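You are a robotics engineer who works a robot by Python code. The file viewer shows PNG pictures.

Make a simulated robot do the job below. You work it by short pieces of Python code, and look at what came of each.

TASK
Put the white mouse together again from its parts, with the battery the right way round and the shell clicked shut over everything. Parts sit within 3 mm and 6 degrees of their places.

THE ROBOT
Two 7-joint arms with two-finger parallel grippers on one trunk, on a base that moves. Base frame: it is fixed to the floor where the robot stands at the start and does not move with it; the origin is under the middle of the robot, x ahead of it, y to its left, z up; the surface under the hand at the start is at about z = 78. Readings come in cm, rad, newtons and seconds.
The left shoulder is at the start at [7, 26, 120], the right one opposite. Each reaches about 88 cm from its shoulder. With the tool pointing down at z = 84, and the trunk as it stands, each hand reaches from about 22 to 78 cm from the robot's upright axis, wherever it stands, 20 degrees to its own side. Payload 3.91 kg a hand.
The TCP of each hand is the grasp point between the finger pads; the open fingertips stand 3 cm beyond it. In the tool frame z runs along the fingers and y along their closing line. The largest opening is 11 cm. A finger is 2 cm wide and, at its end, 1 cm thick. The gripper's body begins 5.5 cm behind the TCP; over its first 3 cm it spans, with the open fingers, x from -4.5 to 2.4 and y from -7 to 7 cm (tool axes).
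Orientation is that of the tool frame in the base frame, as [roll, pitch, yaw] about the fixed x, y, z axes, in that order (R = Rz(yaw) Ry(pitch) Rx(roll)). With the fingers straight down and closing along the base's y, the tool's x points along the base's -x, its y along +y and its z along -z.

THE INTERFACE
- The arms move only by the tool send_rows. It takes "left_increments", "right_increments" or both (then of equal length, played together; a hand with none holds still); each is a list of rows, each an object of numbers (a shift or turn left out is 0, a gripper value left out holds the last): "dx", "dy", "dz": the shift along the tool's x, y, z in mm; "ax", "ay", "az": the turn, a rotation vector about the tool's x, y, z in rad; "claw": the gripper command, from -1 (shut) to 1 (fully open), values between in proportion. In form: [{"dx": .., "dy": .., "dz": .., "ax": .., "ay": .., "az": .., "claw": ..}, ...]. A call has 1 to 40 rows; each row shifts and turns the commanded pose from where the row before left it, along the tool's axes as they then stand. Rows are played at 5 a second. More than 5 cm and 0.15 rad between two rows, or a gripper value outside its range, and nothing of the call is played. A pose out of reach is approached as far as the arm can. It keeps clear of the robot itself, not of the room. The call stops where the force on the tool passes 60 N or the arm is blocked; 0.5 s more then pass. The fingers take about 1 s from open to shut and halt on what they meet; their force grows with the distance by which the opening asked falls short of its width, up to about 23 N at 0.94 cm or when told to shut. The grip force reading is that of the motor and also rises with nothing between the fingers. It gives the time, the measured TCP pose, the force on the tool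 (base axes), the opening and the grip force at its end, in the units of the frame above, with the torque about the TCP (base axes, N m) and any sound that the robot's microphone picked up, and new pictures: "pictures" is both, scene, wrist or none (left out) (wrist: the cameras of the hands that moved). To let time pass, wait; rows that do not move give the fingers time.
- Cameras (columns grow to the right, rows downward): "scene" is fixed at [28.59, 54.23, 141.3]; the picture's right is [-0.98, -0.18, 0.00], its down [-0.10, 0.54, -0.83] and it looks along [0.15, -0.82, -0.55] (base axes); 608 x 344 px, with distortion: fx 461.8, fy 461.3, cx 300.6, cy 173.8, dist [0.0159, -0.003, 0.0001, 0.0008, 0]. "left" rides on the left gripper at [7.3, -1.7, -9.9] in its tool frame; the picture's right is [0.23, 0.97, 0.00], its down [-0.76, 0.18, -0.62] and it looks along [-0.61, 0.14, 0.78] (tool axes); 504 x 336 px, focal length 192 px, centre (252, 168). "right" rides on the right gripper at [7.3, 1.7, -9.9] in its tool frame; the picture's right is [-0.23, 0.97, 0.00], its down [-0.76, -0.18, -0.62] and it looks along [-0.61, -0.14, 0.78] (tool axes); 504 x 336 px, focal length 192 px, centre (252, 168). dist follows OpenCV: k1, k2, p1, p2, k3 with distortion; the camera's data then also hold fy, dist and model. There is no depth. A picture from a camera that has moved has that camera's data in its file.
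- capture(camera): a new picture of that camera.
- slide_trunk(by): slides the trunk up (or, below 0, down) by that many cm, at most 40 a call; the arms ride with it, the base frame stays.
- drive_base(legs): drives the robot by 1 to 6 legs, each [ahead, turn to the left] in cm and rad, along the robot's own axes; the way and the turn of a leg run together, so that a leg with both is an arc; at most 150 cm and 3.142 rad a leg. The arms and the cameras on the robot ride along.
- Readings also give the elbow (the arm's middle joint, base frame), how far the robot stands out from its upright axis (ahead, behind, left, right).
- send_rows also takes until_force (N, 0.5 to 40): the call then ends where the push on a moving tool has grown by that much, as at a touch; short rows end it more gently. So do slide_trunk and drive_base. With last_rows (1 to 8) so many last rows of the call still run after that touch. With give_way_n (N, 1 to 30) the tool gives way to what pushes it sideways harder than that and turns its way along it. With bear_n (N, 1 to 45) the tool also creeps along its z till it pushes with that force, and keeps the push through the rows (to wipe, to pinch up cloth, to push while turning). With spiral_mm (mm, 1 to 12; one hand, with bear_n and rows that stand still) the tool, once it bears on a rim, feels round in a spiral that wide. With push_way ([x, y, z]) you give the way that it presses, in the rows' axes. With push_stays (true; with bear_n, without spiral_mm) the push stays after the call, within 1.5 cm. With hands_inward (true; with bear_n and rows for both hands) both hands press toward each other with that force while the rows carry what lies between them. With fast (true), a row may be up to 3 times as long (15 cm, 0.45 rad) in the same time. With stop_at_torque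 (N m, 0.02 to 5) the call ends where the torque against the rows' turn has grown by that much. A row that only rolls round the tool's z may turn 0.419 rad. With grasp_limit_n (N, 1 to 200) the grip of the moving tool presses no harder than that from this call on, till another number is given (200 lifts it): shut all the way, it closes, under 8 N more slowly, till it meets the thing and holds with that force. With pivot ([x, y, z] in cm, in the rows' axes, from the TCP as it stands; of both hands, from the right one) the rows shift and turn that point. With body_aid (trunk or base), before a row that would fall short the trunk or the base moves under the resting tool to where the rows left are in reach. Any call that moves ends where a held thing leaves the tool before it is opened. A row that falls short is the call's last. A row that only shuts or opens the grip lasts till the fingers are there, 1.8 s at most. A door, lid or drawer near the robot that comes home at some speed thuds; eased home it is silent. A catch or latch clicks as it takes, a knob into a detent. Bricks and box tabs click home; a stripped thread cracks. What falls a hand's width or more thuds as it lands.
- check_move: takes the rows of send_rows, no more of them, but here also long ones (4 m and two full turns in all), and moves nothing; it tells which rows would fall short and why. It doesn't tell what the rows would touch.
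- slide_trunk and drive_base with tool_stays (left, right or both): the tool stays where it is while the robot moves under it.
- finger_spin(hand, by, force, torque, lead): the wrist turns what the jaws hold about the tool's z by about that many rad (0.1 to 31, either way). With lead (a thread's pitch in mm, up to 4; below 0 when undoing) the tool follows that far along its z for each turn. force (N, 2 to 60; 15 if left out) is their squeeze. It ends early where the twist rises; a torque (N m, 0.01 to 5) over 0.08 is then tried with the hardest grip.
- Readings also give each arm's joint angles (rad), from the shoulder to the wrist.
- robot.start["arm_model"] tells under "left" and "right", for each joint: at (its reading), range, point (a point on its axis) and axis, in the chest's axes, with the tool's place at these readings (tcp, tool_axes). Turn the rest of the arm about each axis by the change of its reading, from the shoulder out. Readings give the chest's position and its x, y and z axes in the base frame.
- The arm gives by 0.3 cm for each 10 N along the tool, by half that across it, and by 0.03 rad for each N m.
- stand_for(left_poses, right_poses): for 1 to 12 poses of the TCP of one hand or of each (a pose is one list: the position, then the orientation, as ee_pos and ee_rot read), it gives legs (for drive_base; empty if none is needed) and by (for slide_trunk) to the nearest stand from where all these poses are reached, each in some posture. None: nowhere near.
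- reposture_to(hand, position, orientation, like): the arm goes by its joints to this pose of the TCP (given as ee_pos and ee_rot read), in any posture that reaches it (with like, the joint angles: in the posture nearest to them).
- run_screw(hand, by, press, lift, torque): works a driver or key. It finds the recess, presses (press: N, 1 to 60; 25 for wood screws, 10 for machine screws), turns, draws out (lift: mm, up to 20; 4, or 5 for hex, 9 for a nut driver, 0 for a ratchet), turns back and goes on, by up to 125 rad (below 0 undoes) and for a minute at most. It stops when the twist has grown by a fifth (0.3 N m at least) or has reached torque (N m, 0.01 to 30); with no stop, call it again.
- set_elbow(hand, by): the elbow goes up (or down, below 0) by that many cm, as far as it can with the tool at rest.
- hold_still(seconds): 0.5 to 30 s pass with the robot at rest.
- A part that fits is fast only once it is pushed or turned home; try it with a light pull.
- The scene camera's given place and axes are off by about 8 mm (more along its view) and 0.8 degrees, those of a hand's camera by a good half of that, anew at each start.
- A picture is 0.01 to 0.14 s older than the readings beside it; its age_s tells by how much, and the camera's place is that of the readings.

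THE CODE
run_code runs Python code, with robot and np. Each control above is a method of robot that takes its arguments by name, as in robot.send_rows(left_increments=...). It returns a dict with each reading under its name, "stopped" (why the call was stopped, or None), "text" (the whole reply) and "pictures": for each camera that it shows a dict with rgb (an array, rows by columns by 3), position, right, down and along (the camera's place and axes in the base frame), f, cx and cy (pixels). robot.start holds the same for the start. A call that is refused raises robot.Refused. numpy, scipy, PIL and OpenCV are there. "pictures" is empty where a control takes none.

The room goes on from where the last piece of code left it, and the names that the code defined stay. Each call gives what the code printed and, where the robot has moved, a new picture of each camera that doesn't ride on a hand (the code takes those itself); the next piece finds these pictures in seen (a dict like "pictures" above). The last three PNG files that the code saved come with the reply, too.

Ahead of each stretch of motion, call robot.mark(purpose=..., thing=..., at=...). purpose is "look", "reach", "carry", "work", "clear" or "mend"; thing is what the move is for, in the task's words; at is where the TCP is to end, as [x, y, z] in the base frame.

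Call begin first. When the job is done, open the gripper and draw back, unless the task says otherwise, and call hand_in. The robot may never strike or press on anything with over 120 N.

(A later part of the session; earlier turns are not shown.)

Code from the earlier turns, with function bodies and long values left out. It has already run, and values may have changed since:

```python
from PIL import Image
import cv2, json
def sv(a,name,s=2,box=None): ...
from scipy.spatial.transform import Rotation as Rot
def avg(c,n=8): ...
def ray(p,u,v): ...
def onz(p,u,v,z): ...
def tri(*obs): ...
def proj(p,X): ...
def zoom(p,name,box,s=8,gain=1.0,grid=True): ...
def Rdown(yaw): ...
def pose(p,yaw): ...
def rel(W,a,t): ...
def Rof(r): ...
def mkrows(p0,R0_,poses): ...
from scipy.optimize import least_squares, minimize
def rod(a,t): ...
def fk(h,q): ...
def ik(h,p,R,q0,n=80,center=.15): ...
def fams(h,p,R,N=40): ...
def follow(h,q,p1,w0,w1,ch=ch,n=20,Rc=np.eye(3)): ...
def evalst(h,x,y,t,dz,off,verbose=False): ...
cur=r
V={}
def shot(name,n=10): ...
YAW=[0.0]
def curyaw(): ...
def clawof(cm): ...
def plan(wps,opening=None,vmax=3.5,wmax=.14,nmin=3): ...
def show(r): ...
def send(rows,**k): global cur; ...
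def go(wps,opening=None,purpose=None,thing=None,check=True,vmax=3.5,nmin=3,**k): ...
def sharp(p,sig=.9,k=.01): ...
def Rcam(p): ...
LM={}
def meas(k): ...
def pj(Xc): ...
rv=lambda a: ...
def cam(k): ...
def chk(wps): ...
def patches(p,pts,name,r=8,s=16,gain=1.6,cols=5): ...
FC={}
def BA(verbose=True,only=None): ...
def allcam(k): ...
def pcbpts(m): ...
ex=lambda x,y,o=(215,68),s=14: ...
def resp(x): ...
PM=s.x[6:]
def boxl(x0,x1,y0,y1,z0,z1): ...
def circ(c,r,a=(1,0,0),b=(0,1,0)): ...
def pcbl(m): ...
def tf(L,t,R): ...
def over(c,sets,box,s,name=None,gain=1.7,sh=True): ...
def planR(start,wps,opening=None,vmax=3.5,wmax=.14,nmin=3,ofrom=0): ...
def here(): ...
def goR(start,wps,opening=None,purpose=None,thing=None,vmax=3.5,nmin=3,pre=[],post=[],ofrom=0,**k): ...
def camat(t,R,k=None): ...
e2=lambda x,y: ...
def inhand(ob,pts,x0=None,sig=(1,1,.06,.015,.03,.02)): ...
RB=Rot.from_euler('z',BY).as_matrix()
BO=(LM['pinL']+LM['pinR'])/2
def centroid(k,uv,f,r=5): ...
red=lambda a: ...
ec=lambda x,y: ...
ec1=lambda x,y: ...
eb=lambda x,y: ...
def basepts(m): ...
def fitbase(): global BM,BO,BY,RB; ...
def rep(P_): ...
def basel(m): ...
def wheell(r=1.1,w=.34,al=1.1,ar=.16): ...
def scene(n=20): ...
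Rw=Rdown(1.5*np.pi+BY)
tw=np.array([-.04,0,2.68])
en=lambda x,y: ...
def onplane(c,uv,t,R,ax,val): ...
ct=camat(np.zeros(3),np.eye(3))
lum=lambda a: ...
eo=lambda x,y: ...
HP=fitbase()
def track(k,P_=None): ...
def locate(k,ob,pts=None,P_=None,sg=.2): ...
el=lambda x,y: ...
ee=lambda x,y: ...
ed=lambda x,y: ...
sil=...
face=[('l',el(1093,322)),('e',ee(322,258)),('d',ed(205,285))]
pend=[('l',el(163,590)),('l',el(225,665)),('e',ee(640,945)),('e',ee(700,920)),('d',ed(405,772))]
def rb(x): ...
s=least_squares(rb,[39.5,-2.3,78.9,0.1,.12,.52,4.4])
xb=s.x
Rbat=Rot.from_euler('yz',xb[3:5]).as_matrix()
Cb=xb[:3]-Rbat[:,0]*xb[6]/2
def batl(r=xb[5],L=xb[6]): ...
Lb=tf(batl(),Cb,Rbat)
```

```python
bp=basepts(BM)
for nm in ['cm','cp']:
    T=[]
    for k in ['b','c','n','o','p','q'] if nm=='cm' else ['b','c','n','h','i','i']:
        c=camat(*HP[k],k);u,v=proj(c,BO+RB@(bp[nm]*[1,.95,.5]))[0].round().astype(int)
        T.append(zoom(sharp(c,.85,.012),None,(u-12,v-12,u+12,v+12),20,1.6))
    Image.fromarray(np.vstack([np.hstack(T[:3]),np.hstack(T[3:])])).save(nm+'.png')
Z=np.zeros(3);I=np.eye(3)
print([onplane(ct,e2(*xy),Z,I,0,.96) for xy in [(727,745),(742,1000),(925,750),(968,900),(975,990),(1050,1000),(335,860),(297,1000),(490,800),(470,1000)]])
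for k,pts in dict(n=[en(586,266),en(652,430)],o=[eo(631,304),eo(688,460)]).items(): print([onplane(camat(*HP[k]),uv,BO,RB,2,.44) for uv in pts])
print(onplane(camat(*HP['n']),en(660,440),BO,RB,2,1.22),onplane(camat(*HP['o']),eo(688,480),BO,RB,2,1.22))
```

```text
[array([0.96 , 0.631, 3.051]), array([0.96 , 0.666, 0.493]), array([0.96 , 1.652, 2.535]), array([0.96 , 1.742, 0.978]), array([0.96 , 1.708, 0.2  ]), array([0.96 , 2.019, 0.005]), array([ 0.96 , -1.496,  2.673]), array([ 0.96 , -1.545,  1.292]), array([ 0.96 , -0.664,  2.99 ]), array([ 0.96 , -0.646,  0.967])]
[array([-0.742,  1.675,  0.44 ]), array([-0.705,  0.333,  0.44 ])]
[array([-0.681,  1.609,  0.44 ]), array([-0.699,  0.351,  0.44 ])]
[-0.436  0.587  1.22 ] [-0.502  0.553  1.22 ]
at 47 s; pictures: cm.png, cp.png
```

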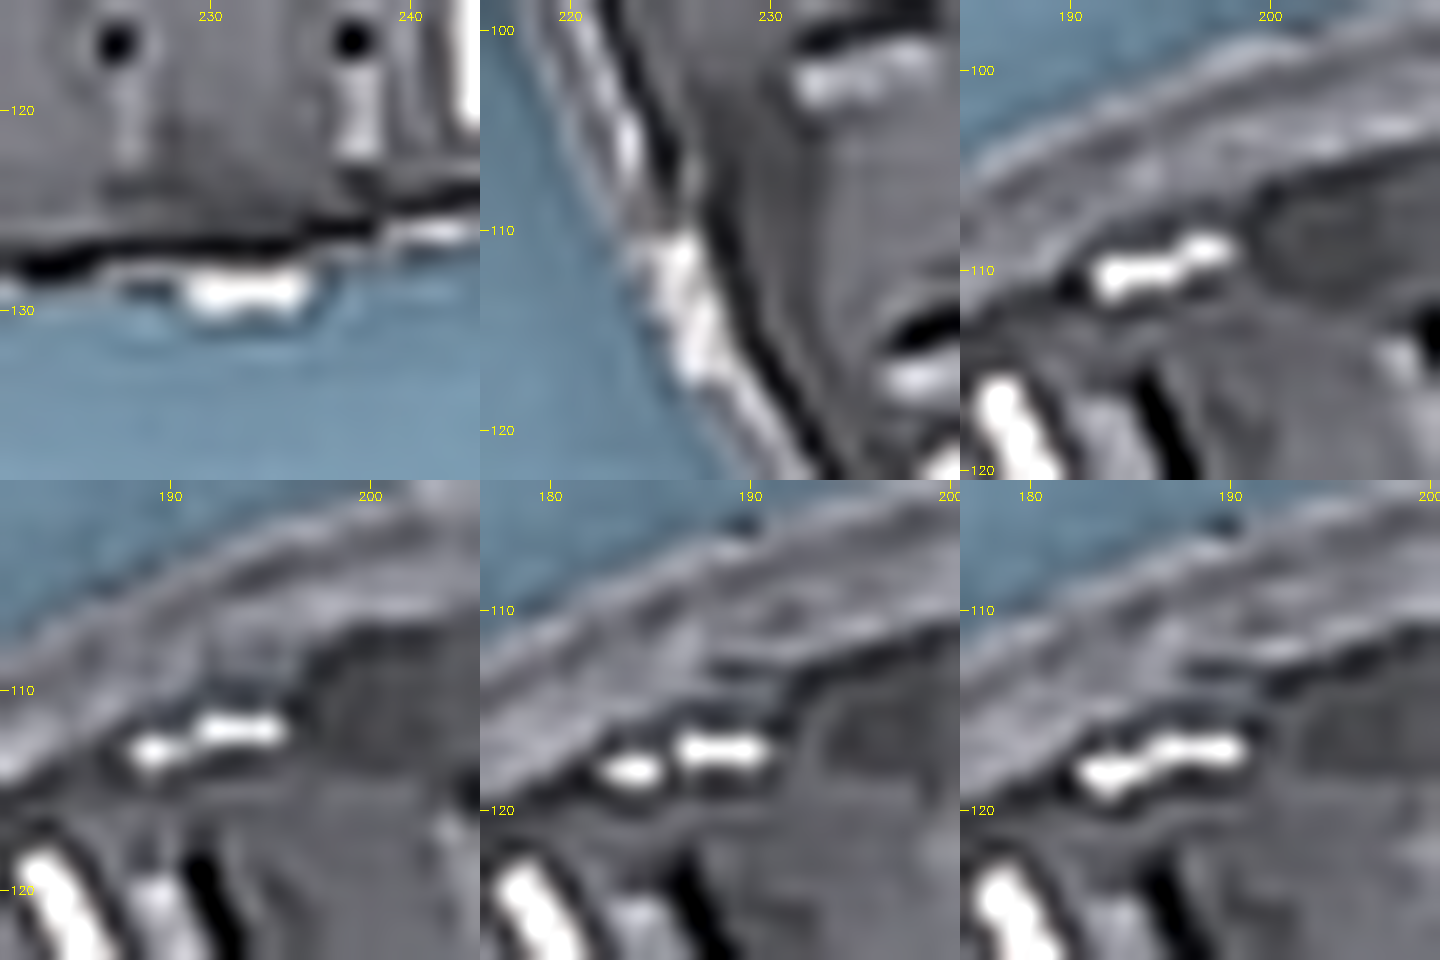

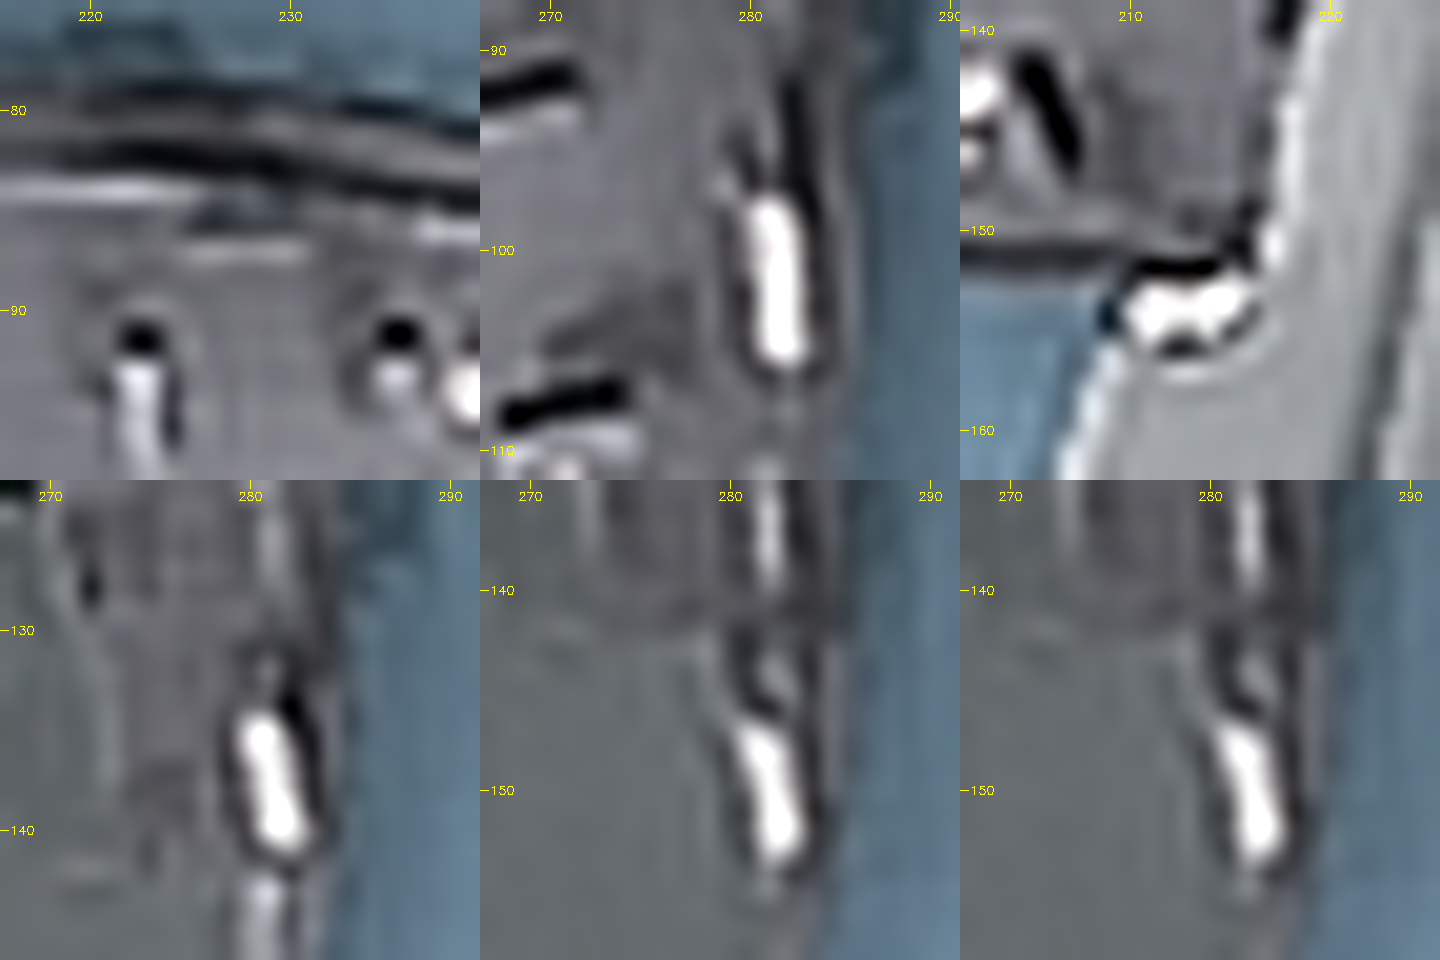

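```python
robot.mark(purpose='clear',thing='scroll wheel',at=[61.5,-21.7,85.2])
send([dict(dz=-1.8),dict(dz=-.2,claw=clawof(3.0)),dict(dz=0),dict(dz=0),dict(dz=-2),dict(dz=-6),dict(dz=-8),dict(dz=-6)])
shot('r',20);HP['r']=locate('r',track('r'))
Lws=tf(wheell(1.12),BO+RB@[2.45,-.04,2.12],RB)
over(camat(*HP['r'],'r'),[Lws],(160,85,285,170),11,'r0.png',1.9)
Rg=Rdown(np.pi+xb[4]);G=Cb+Rbat@[1.68,0,0];YAW[0]=3.33
print(robot.check_move(right_increments=planR(HP['r'],[(HP['r'][0]+[-3,2.5,.8],Rdown(4.65)),(G+[2,-1.5,6.3],Rdown(3.45)),(G+[0,0,4.2],Rg)]))['text'])
```

```text
pos [61.67, -21.72, 85.17] rot [-3.139, -0.003, 1.688] yaw 4.830 F [-0.4, -0.3, -0.9] T [0.0, 0.04, -0.04] open 2.99 0.1 q [1.623, 0.504, 1.958, 1.51, 1.164, 0.072, -1.236] stopped None
  | time: 49.2
  | right joints allow a turn about the tool's z of: [4.712, -1.745]
locate r [-0.038  0.041  0.004 -0.     0.    -0.001] 1.3
every row is in reach
at 49 s; pictures: scene, r0.png
```

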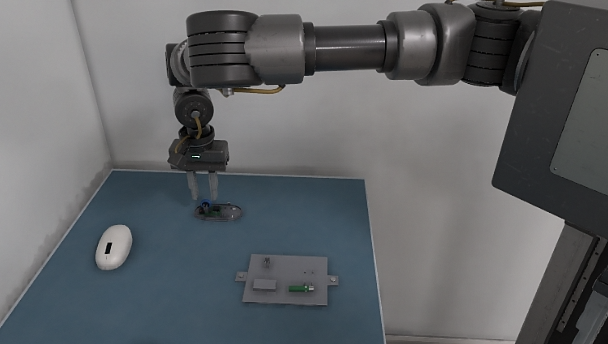

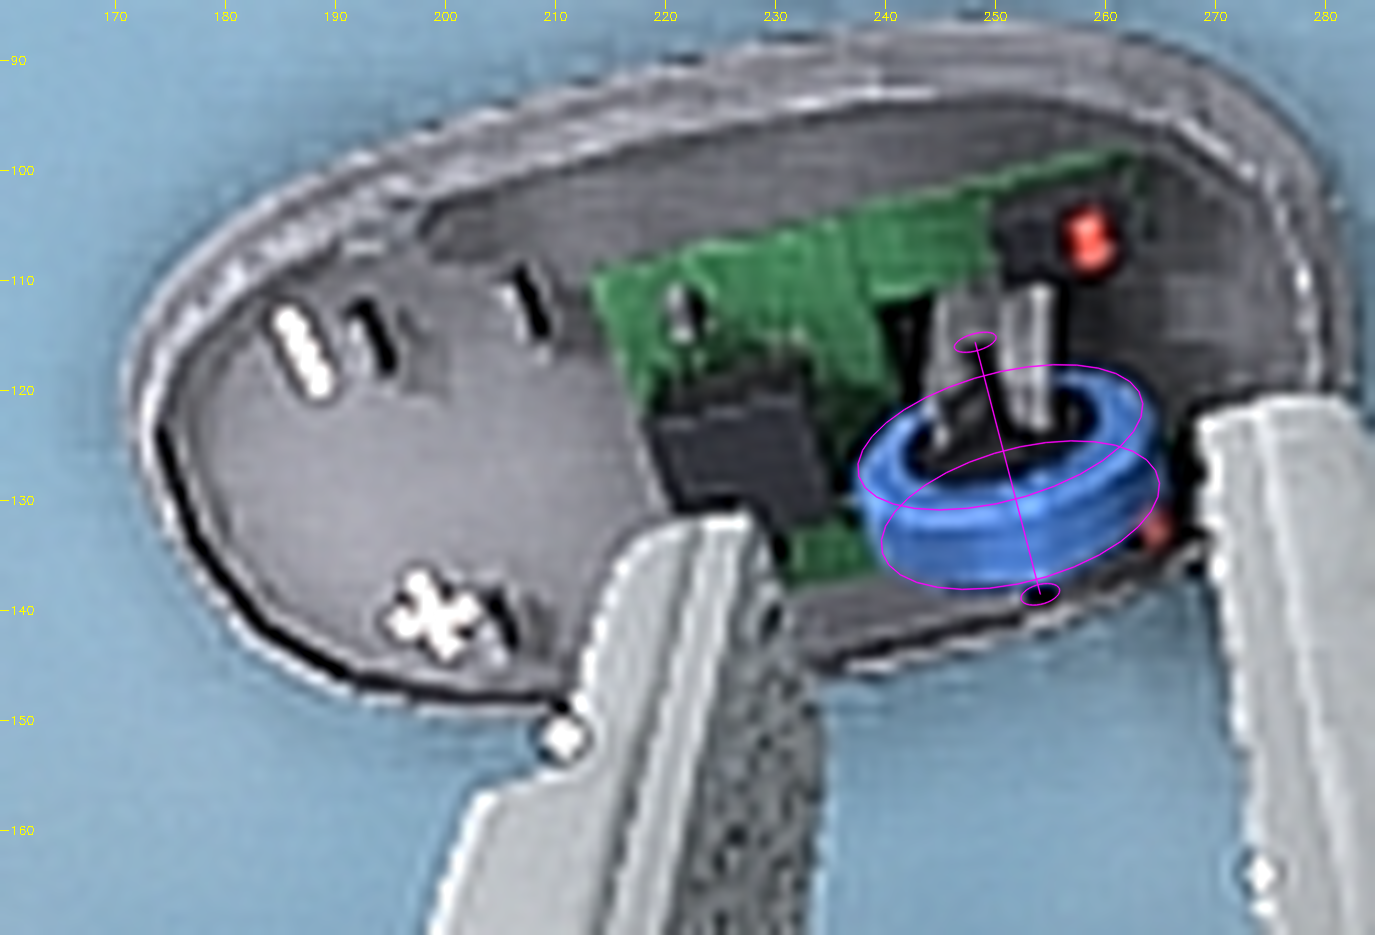

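```python
goR(HP['r'],[(HP['r'][0]+[-3,2.5,.8],Rdown(4.65)),(G+[2,-1.5,6.3],Rdown(3.45)),(G+[0,0,4.2],Rg)],opening=2.3,purpose='reach',thing='battery')
shot('s',30);Ps=meas('s');print(Ps[0],G)
over(camat(*Ps,'s'),[Lb],(215,105,300,180),14,'r0.png',1.5)
pl={n:tuple(proj(camat(*Ps),LM[n])[0]) for n in ['tRL','bFL','bFR','bRL','bRR','bp1','tFL','tFR','tRR']}
patches(V['s'],pl,'r1.png')
```

```text
pos [38.86, -2.39, 83.2] rot [-3.135, -0.003, 0.19] yaw 3.332 F [-0.7, -0.3, -0.2] T [0.03, -0.02, 0.01] open 2.3 0.0 q [1.695, -0.178, 2.255, 2.271, 0.967, -0.311, 0.33] stopped None
  | time: 52.3
  | right joints allow a turn about the tool's z of: [2.618, -3.316]
[38.846 -2.397 83.138] [38.896 -2.31  78.829]
at 52 s; pictures: scene, r0.png, r1.png
```

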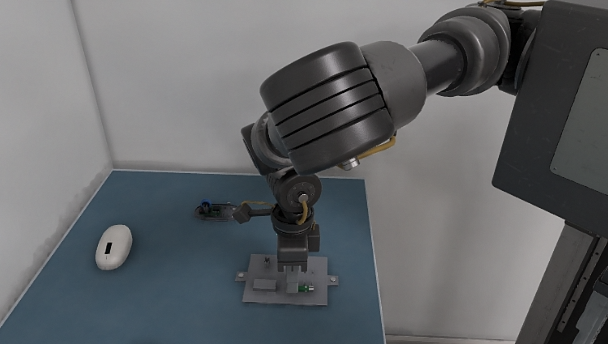

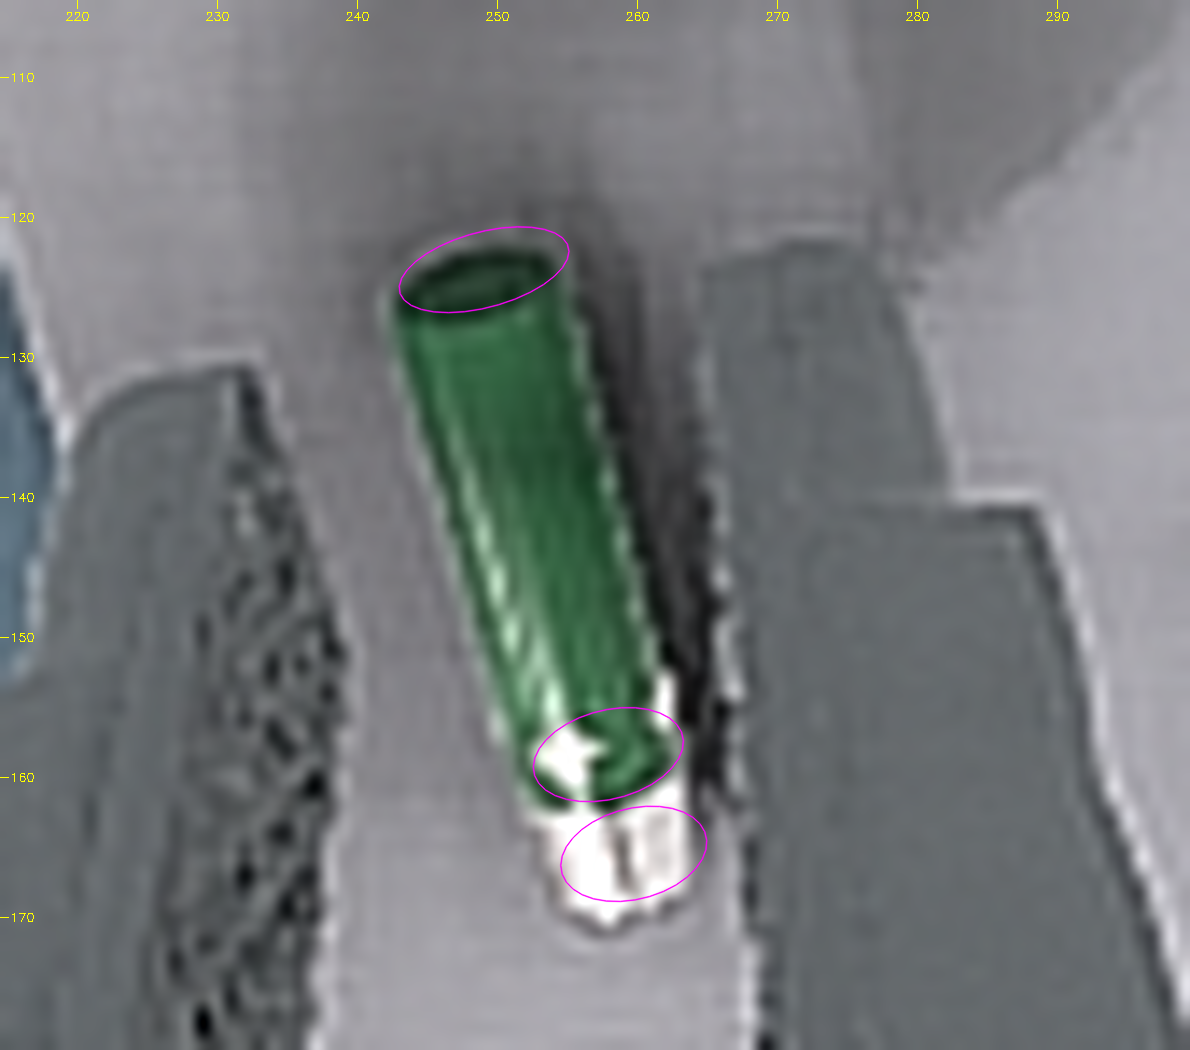

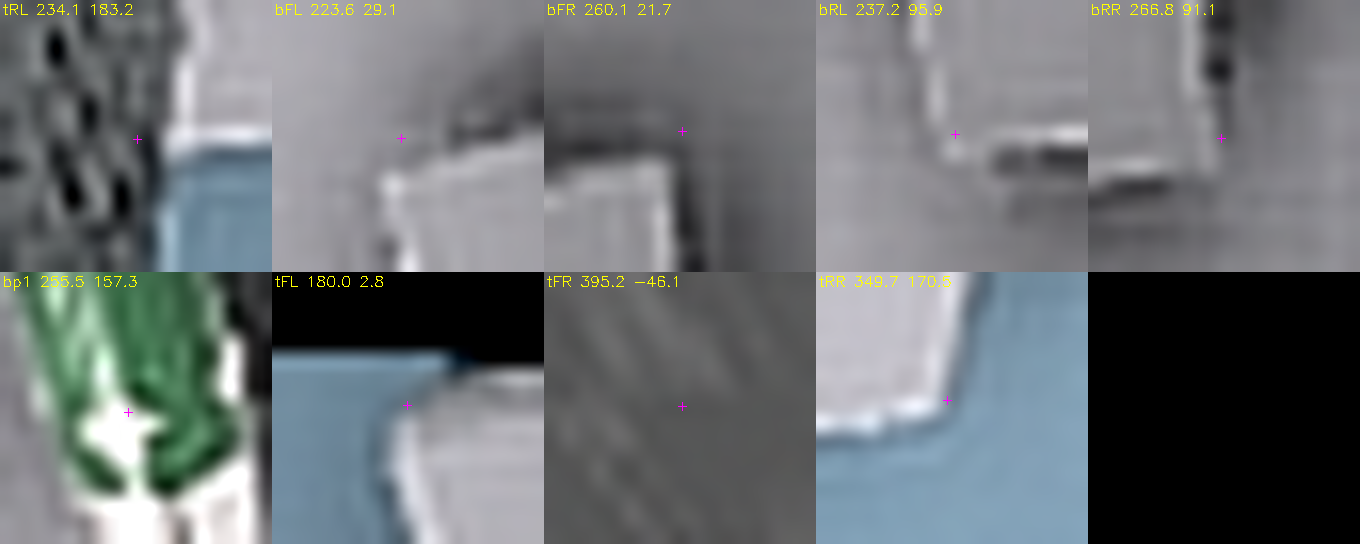

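```python
obs=dict(bFL=(222.3,31.35),bFR=(259.3,23.2),bRL=(236.7,97.6),bRR=(266.8,93.1),bp1=(255.1,158.6),tRR=(349.4,171.6),tFL=(178.8,4.9))
HP['s']=locate('s',obs,{n:(LM[n]-BO)@RB for n in obs},sg=.3)
dlt=(G+[0,0,2.76]-HP['s'][0])@HP['s'][1]*10;print(dlt)
assert abs(dlt[0])<3 and abs(dlt[1])<3 and 13<dlt[2]<16.5
robot.mark(purpose='reach',thing='battery',at=[38.9,-2.31,81.59])
send([dict(dx=float(dlt[0]*a),dy=float(dlt[1]*a*.8),dz=float(dlt[2]*b)) for a,b in zip([.4,.4,.2,0,0],[.15,.33,.32,.15,.05])]+[dict(dz=0),dict(dz=0),dict(claw=-1)],grasp_limit_n=20)
shot('t',30);print(meas('t')[0])
Pt=(G+[0,0,2.76],meas('t')[1])
over(camat(*Pt,'t'),[Lb],(215,115,300,190),14,'r0.png',1.8)
pl={n:tuple(proj(camat(*Pt),LM[n])[0]) for n in ['bFL','bFR','bRL','bRR','tRR']}
patches(V['t'],pl,'r1.png')
```

```text
locate s [ 0.085 -0.039 -0.1   -0.001  0.001 -0.002] 6.7
[-0.143 -1.238 14.5  ]
pos [38.9, -2.34, 81.64] rot [-3.135, -0.002, 0.19] yaw 3.332 F [-0.5, -0.2, -0.2] T [0.0, -0.03, 0.0] open 0.96 18.6 q [1.656, -0.18, 2.269, 2.239, 0.96, -0.333, 0.36] stopped None
  | time: 54.7
  | right joints allow a turn about the tool's z of: [2.618, -3.316]
[38.828 -2.27  81.589]
at 55 s; pictures: scene, r0.png, r1.png
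```

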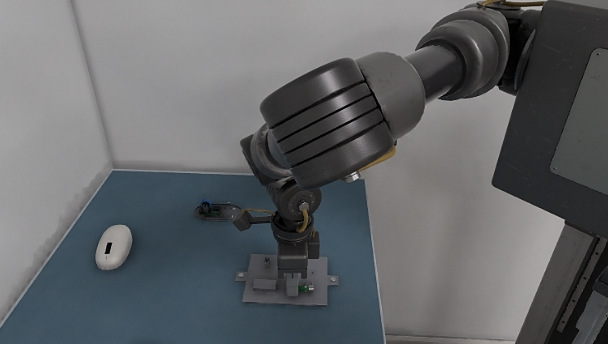

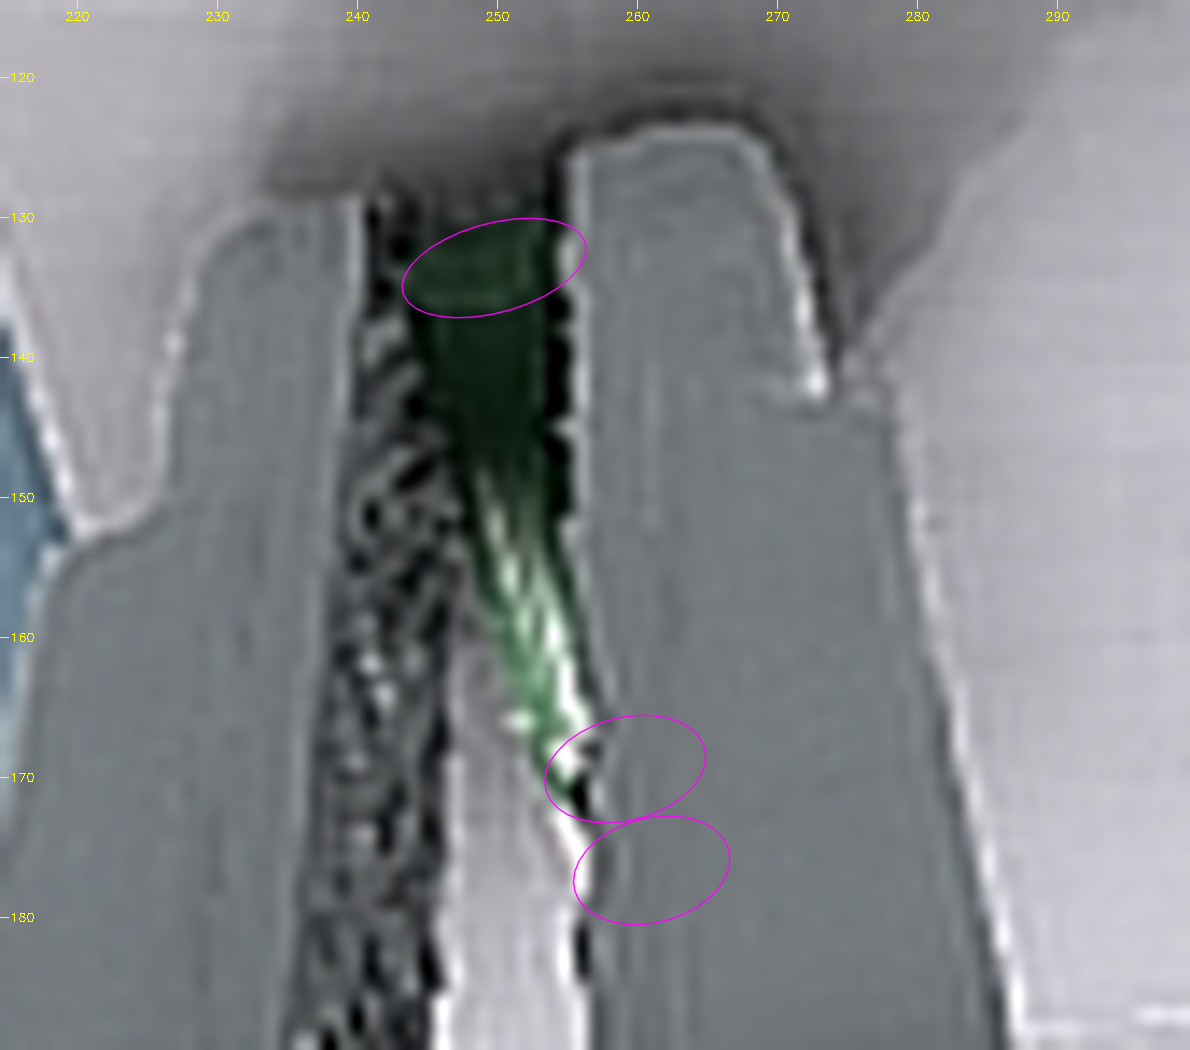

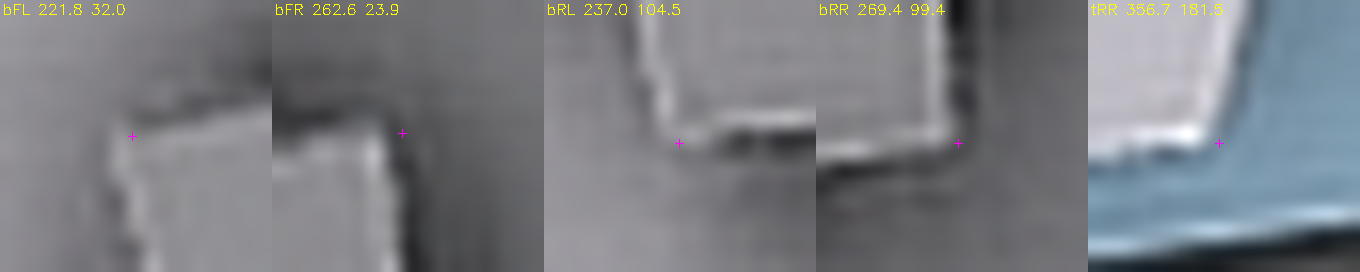

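```python
obs=dict(bFL=(220.5,31.7),bFR=(261.6,23.4),bRL=(236.3,104.5),bRR=(269.0,99.6),tRR=(356.1,181.7))
HP['t']=locate('t',obs,{n:(LM[n]-BO)@RB for n in obs},sg=.3)
tb=(Cb-HP['t'][0])@HP['t'][1];print(tb);tb[1]=0;Rbt=HP['t'][1].T@Rbat
tgt=BO+RB@[-2.08,.03,1.95]-Rw@tb;YAW[0]=4.83
goR(HP['t'],[(HP['t'][0]+[0,0,1.8],HP['t'][1]),(HP['t'][0]+[2,-2,3.8],Rdown(3.5)),(tgt+[-2.2,2,1.8],Rdown(4.68)),(tgt,Rw)],purpose='carry',thing='battery',vmax=2.5,post=[dict(dz=0)])
shot('u',30);HP['u']=locate('u',track('u'));print('bat in base',(HP['u'][0]+HP['u'][1]@tb-BO)@RB)
over(camat(*HP['u'],'u'),[tf(basel(BM),BO,RB),tf(tf(batl(),tb,Rbt),*HP['u']),tf(pcbl(PM),BO+[0,0,.44],RB),Lws],(205,100,340,190),11,'r0.png',1.9)
zoom(sharp(V['u'],.85,.008),'r1.png',(205,100,340,190),11,1.9);
```

```text
locate t [ 0.05  -0.089 -0.046 -0.001  0.     0.   ] 2.6
[-1.656 -0.042  2.712]
pos [56.68, -20.59, 83.04] rot [3.137, 0.006, 1.685] yaw 4.827 F [0.1, -0.7, 0.1] T [0.01, -0.01, 0.01] open 0.96 18.7 q [1.597, 0.421, 2.011, 1.719, 1.114, -0.044, -1.337] stopped None
  | time: 58.4
  | right joints allow a turn about the tool's z of: [4.712, -1.745]
locate u [ 0.43   0.164 -0.16  -0.003 -0.002 -0.016] 895.2
bat in base [-1.772  0.19   2.003]
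at 58 s; pictures: scene, r0.png, r1.png
```

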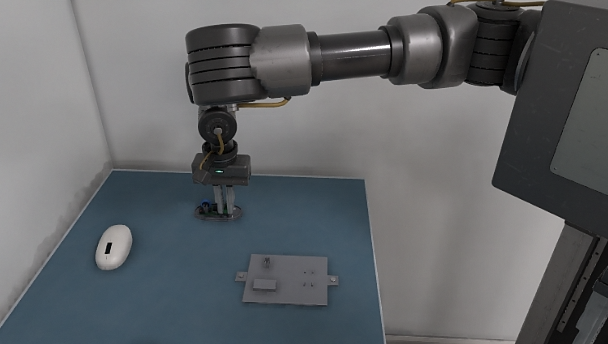

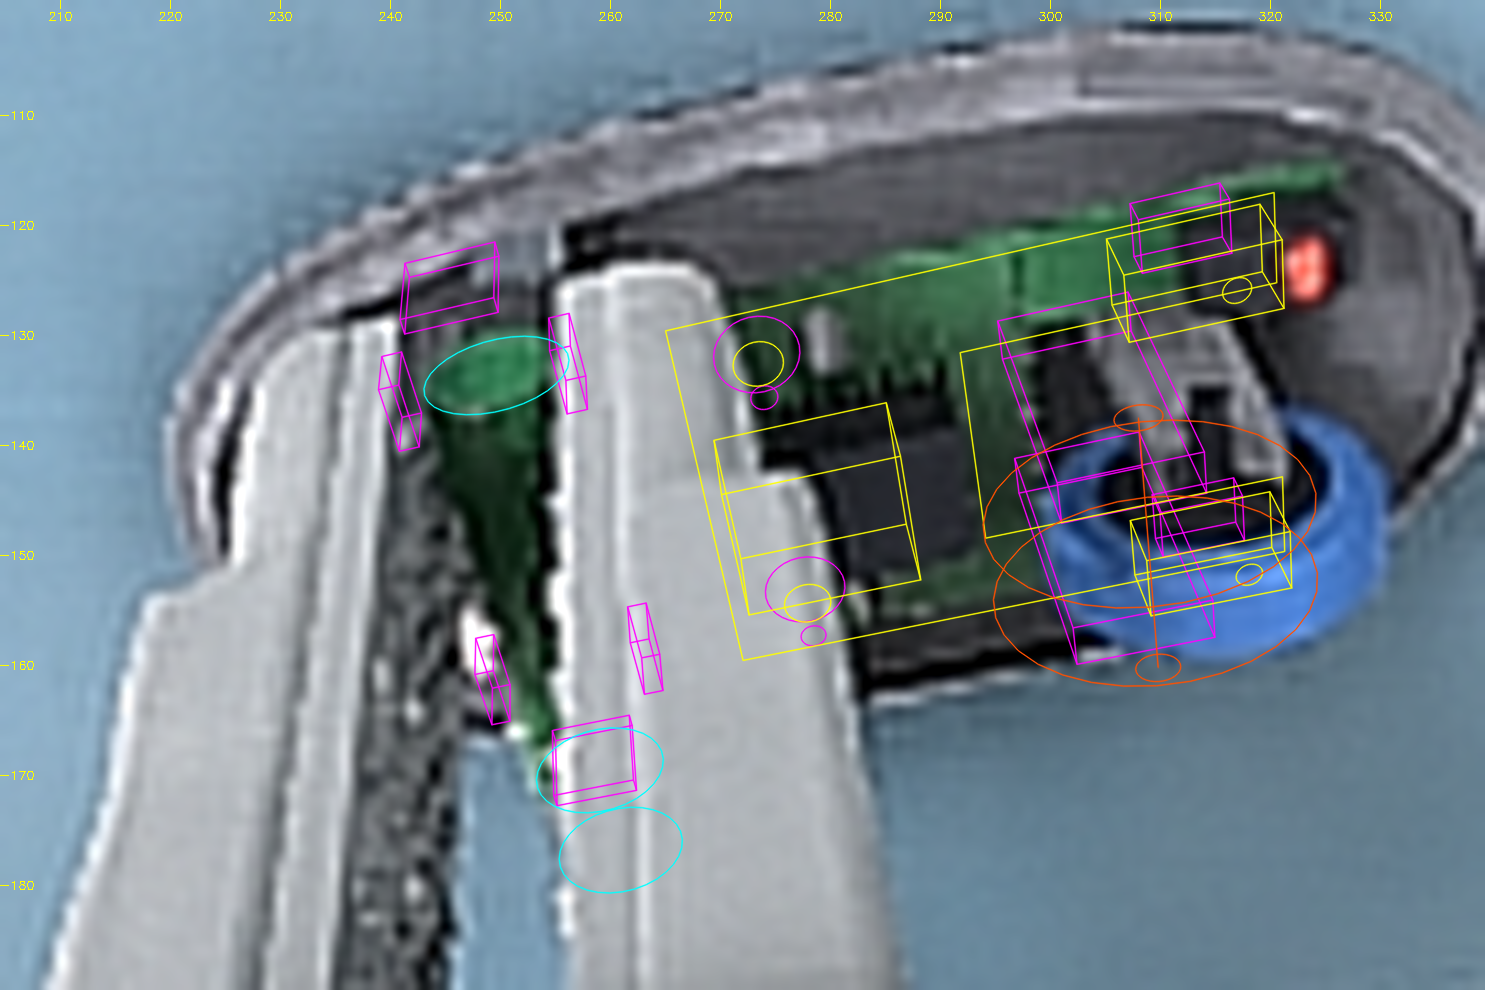

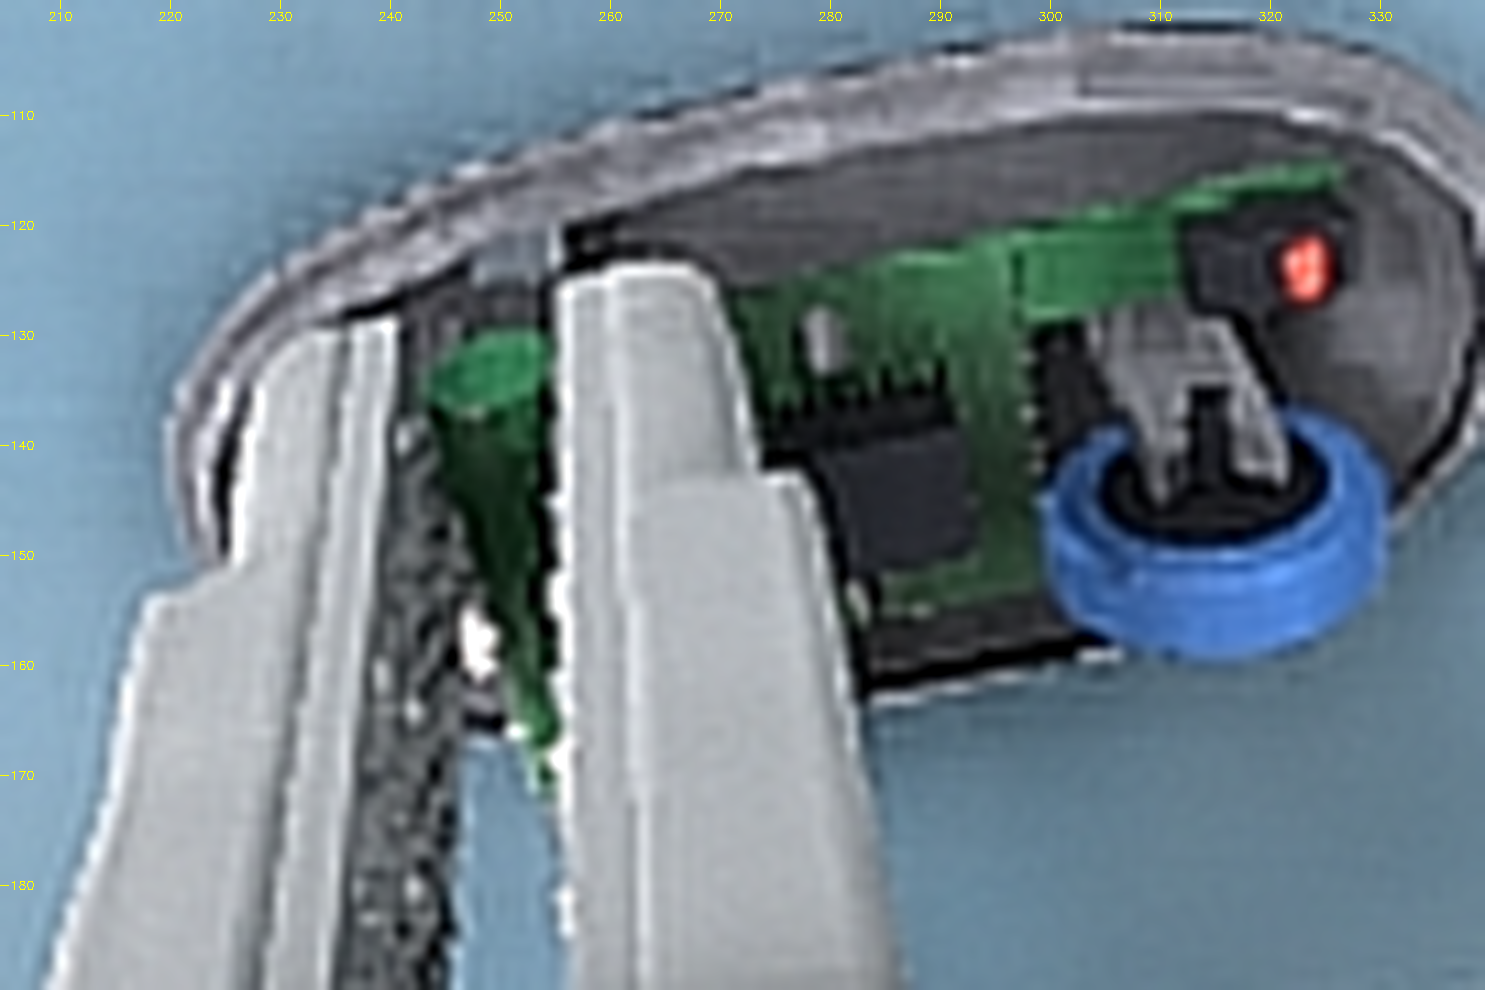

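```python
ek=lambda x,y:ex(x,y,(205,67),14);eu=lambda x,y:ex(x,y,(205,100),11)
HP['k']=locate('k',dict(r0L=ek(503,1079),r1L=ek(556,1243),minus=ek(591,1274),plus=ek(958,1207),cm=ek(400,1228)),sg=.3)
X,e=tri(*[(camat(*HP[k]),*centroid(k,uv,red)) for k,uv in dict(k=(225,93),n=(261,109),o=(259,112),p=(259,117),r=(258,106)).items()]);REDL=(X-BO)@RB;print(REDL,e)
REDR=onplane(camat(*HP['k']),centroid('k',(258,85),red),BO,RB,2,REDL[2]);print(REDR)
XP=dict(basepts(BM),redL=REDL,redR=REDR,hub=onplane(camat(*HP['r']),ex(1000,430,(160,85),11),BO,RB,2,2.12));print(XP['hub'])
HP['u']=locate('u',dict(redL=centroid('u',(323,124),red),hub=eu(1215,488)),XP)
print('bat in base',(HP['u'][0]+HP['u'][1]@tb-BO)@RB, Rot.from_matrix(Rw.T@HP['u'][1]).as_rotvec())
over(camat(*HP['u'],'u'),[tf(basel(BM),BO,RB),tf(tf(batl(),tb,Rbt),*HP['u']),tf(pcbl(PM),BO+[0,0,.44],RB),Lws],(225,108,300,185),15,'r0.png',1.9)
S1=scene();over(S1,[tf(basel(BM),BO,RB),tf(tf(batl(),tb,Rbt),*HP['u'])],(200,186,245,222),28,'r1.png',2.2,False);
Image.fromarray(np.hstack([zoom(sharp(V[k],.85,.012),None,(236,118,266,182),17,2.4) for k in 'tu'])).save('r2.png')
```

```text
locate k [ 0.053 -0.012  0.028 -0.    -0.    -0.   ] 3.7
[3.368 1.265 1.163] [0.02, 0.01, 0.02, 0.01, 0.01]
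[ 3.388 -1.243  1.163]
[2.468 0.326 2.12 ]
locate u [-0.046 -0.008 -0.099 -0.     0.    -0.   ] 4.5
bat in base [-2.244  0.086  2.058] [-0.003 -0.007  0.005]
at 58 s; pictures: r0.png, r1.png, r2.png
```

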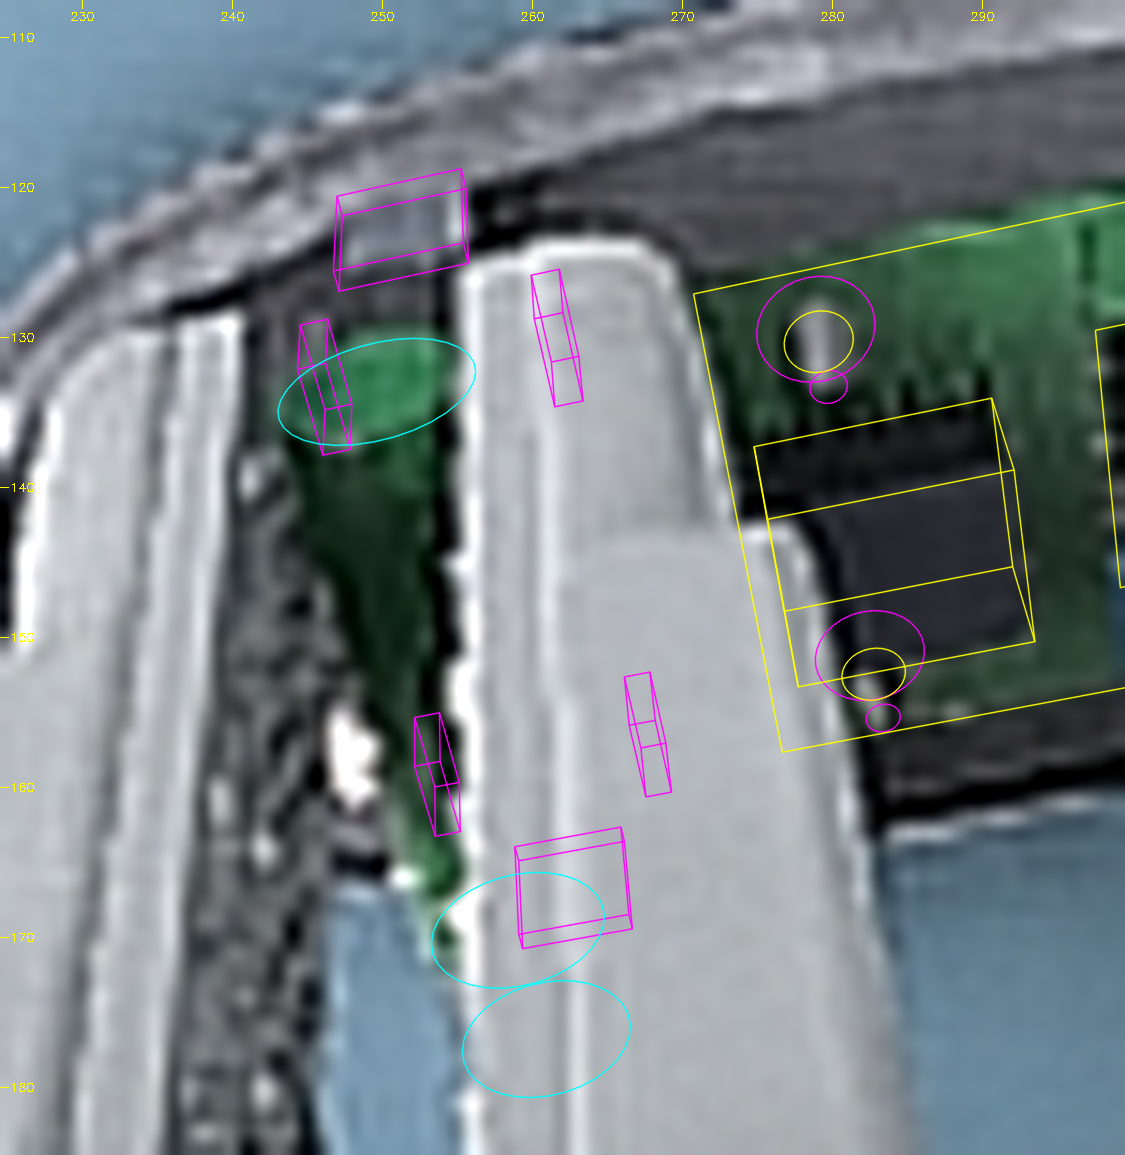

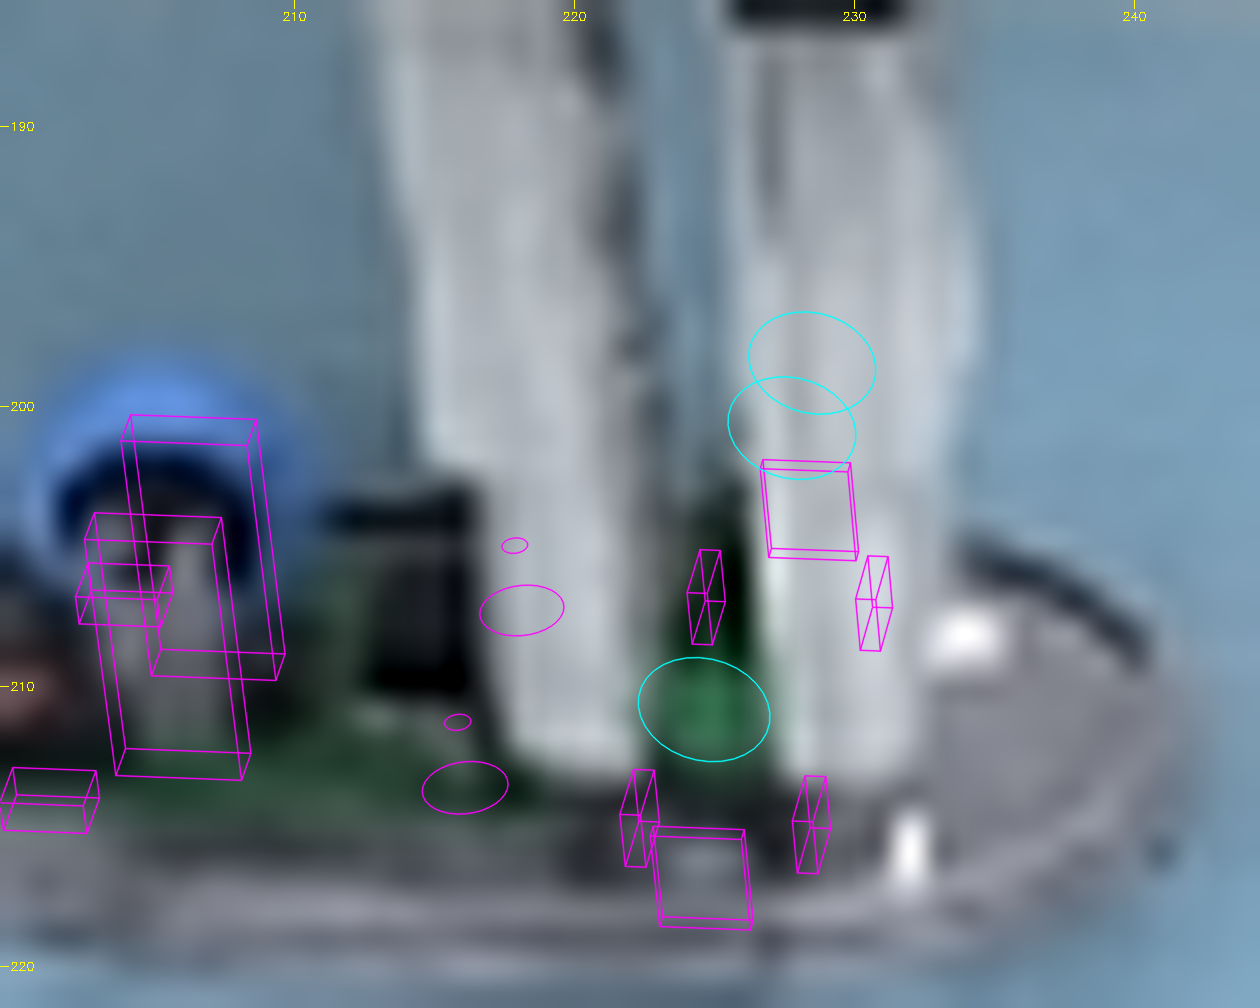

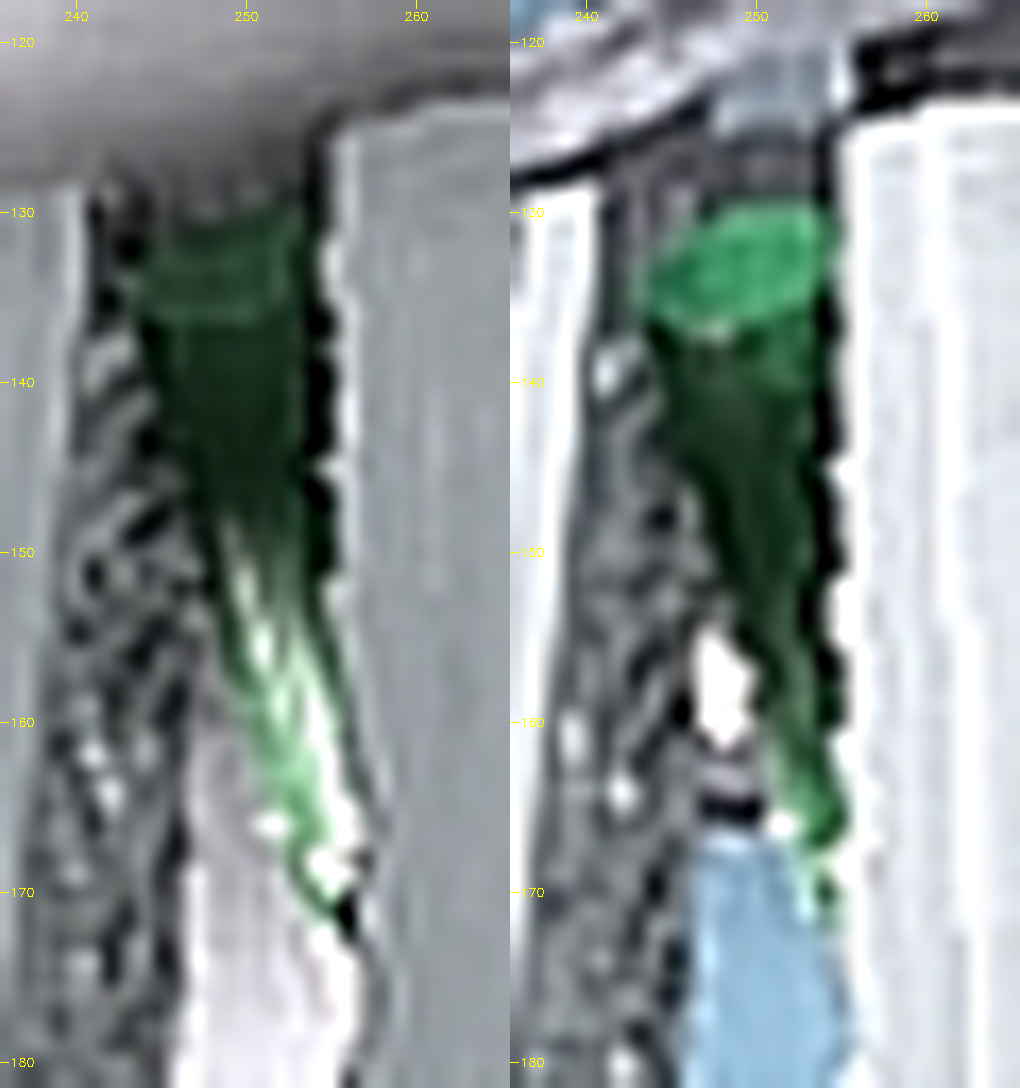

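```python
robot.mark(purpose='carry',thing='battery',at=[56.8,-20.56,82.4])
send([dict(dy=.6,dx=-.2,dz=1,az=-.002),dict(dy=.6,dx=-.2,dz=2,az=-.002),dict(dy=.1,dz=1.5),dict(dz=.5)],until_force=3)
shot('v',30)
def match(k0,uv0,k1,uv1,r=7,sr=4):
    a=V[k0]['rgbf'].astype(np.float32);b=V[k1]['rgbf'].astype(np.float32);up=8
    g=lambda im,uv,r:cv2.resize(cv2.getRectSubPix(im,(2*r+1,2*r+1),tuple(map(float,uv))),None,fx=up,fy=up,interpolation=cv2.INTER_CUBIC)
    m=cv2.matchTemplate(g(b,uv1,r+sr),g(a,uv0,r),cv2.TM_CCOEFF_NORMED);j,i=np.unravel_index(m.argmax(),m.shape)
    return np.array(uv1)+np.array([i,j])/up-sr
def locu(k):
    c=camat(*meas(k));p=lambda n:proj(c,BO+RB@XP[n])[0]
    HP[k]=locate(k,dict(redL=centroid(k,centroid(k,p('redL'),red),red),hub=match('u',eu(1215,488),k,p('hub'),12)),XP)
    print('bat in base',(HP[k][0]+HP[k][1]@tb-BO)@RB, Rot.from_matrix(Rw.T@HP[k][1]).as_rotvec())
    over(camat(*HP[k],k),[tf(basel(BM),BO,RB),tf(tf(batl(),tb,Rbt),*HP[k]),tf(pcbl(PM),BO+[0,0,.44],RB),Lws],(225,108,300,185),13,'r0.png',1.9)
    zoom(sharp(V[k],.85,.008),'r1.png',(225,108,300,185),15,2.1)
locu('v')
```

```text
pos [56.86, -20.6, 82.45] rot [3.141, 0.006, 1.689] yaw 4.831 F [0.7, 0.9, -1.1] T [0.01, 0.01, 0.0] open 0.96 18.6 q [1.585, 0.426, 2.021, 1.702, 1.11, -0.045, -1.332] stopped None
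  | time: 59.6
  | right joints allow a turn about the tool's z of: [4.712, -1.745]
locate v [ 0.048 -0.014 -0.074 -0.    -0.    -0.001] 6.6
bat in base [-2.045  0.036  1.511] [-0.003 -0.007  0.   ]
at 60 s; pictures: scene, r0.png, r1.png
```

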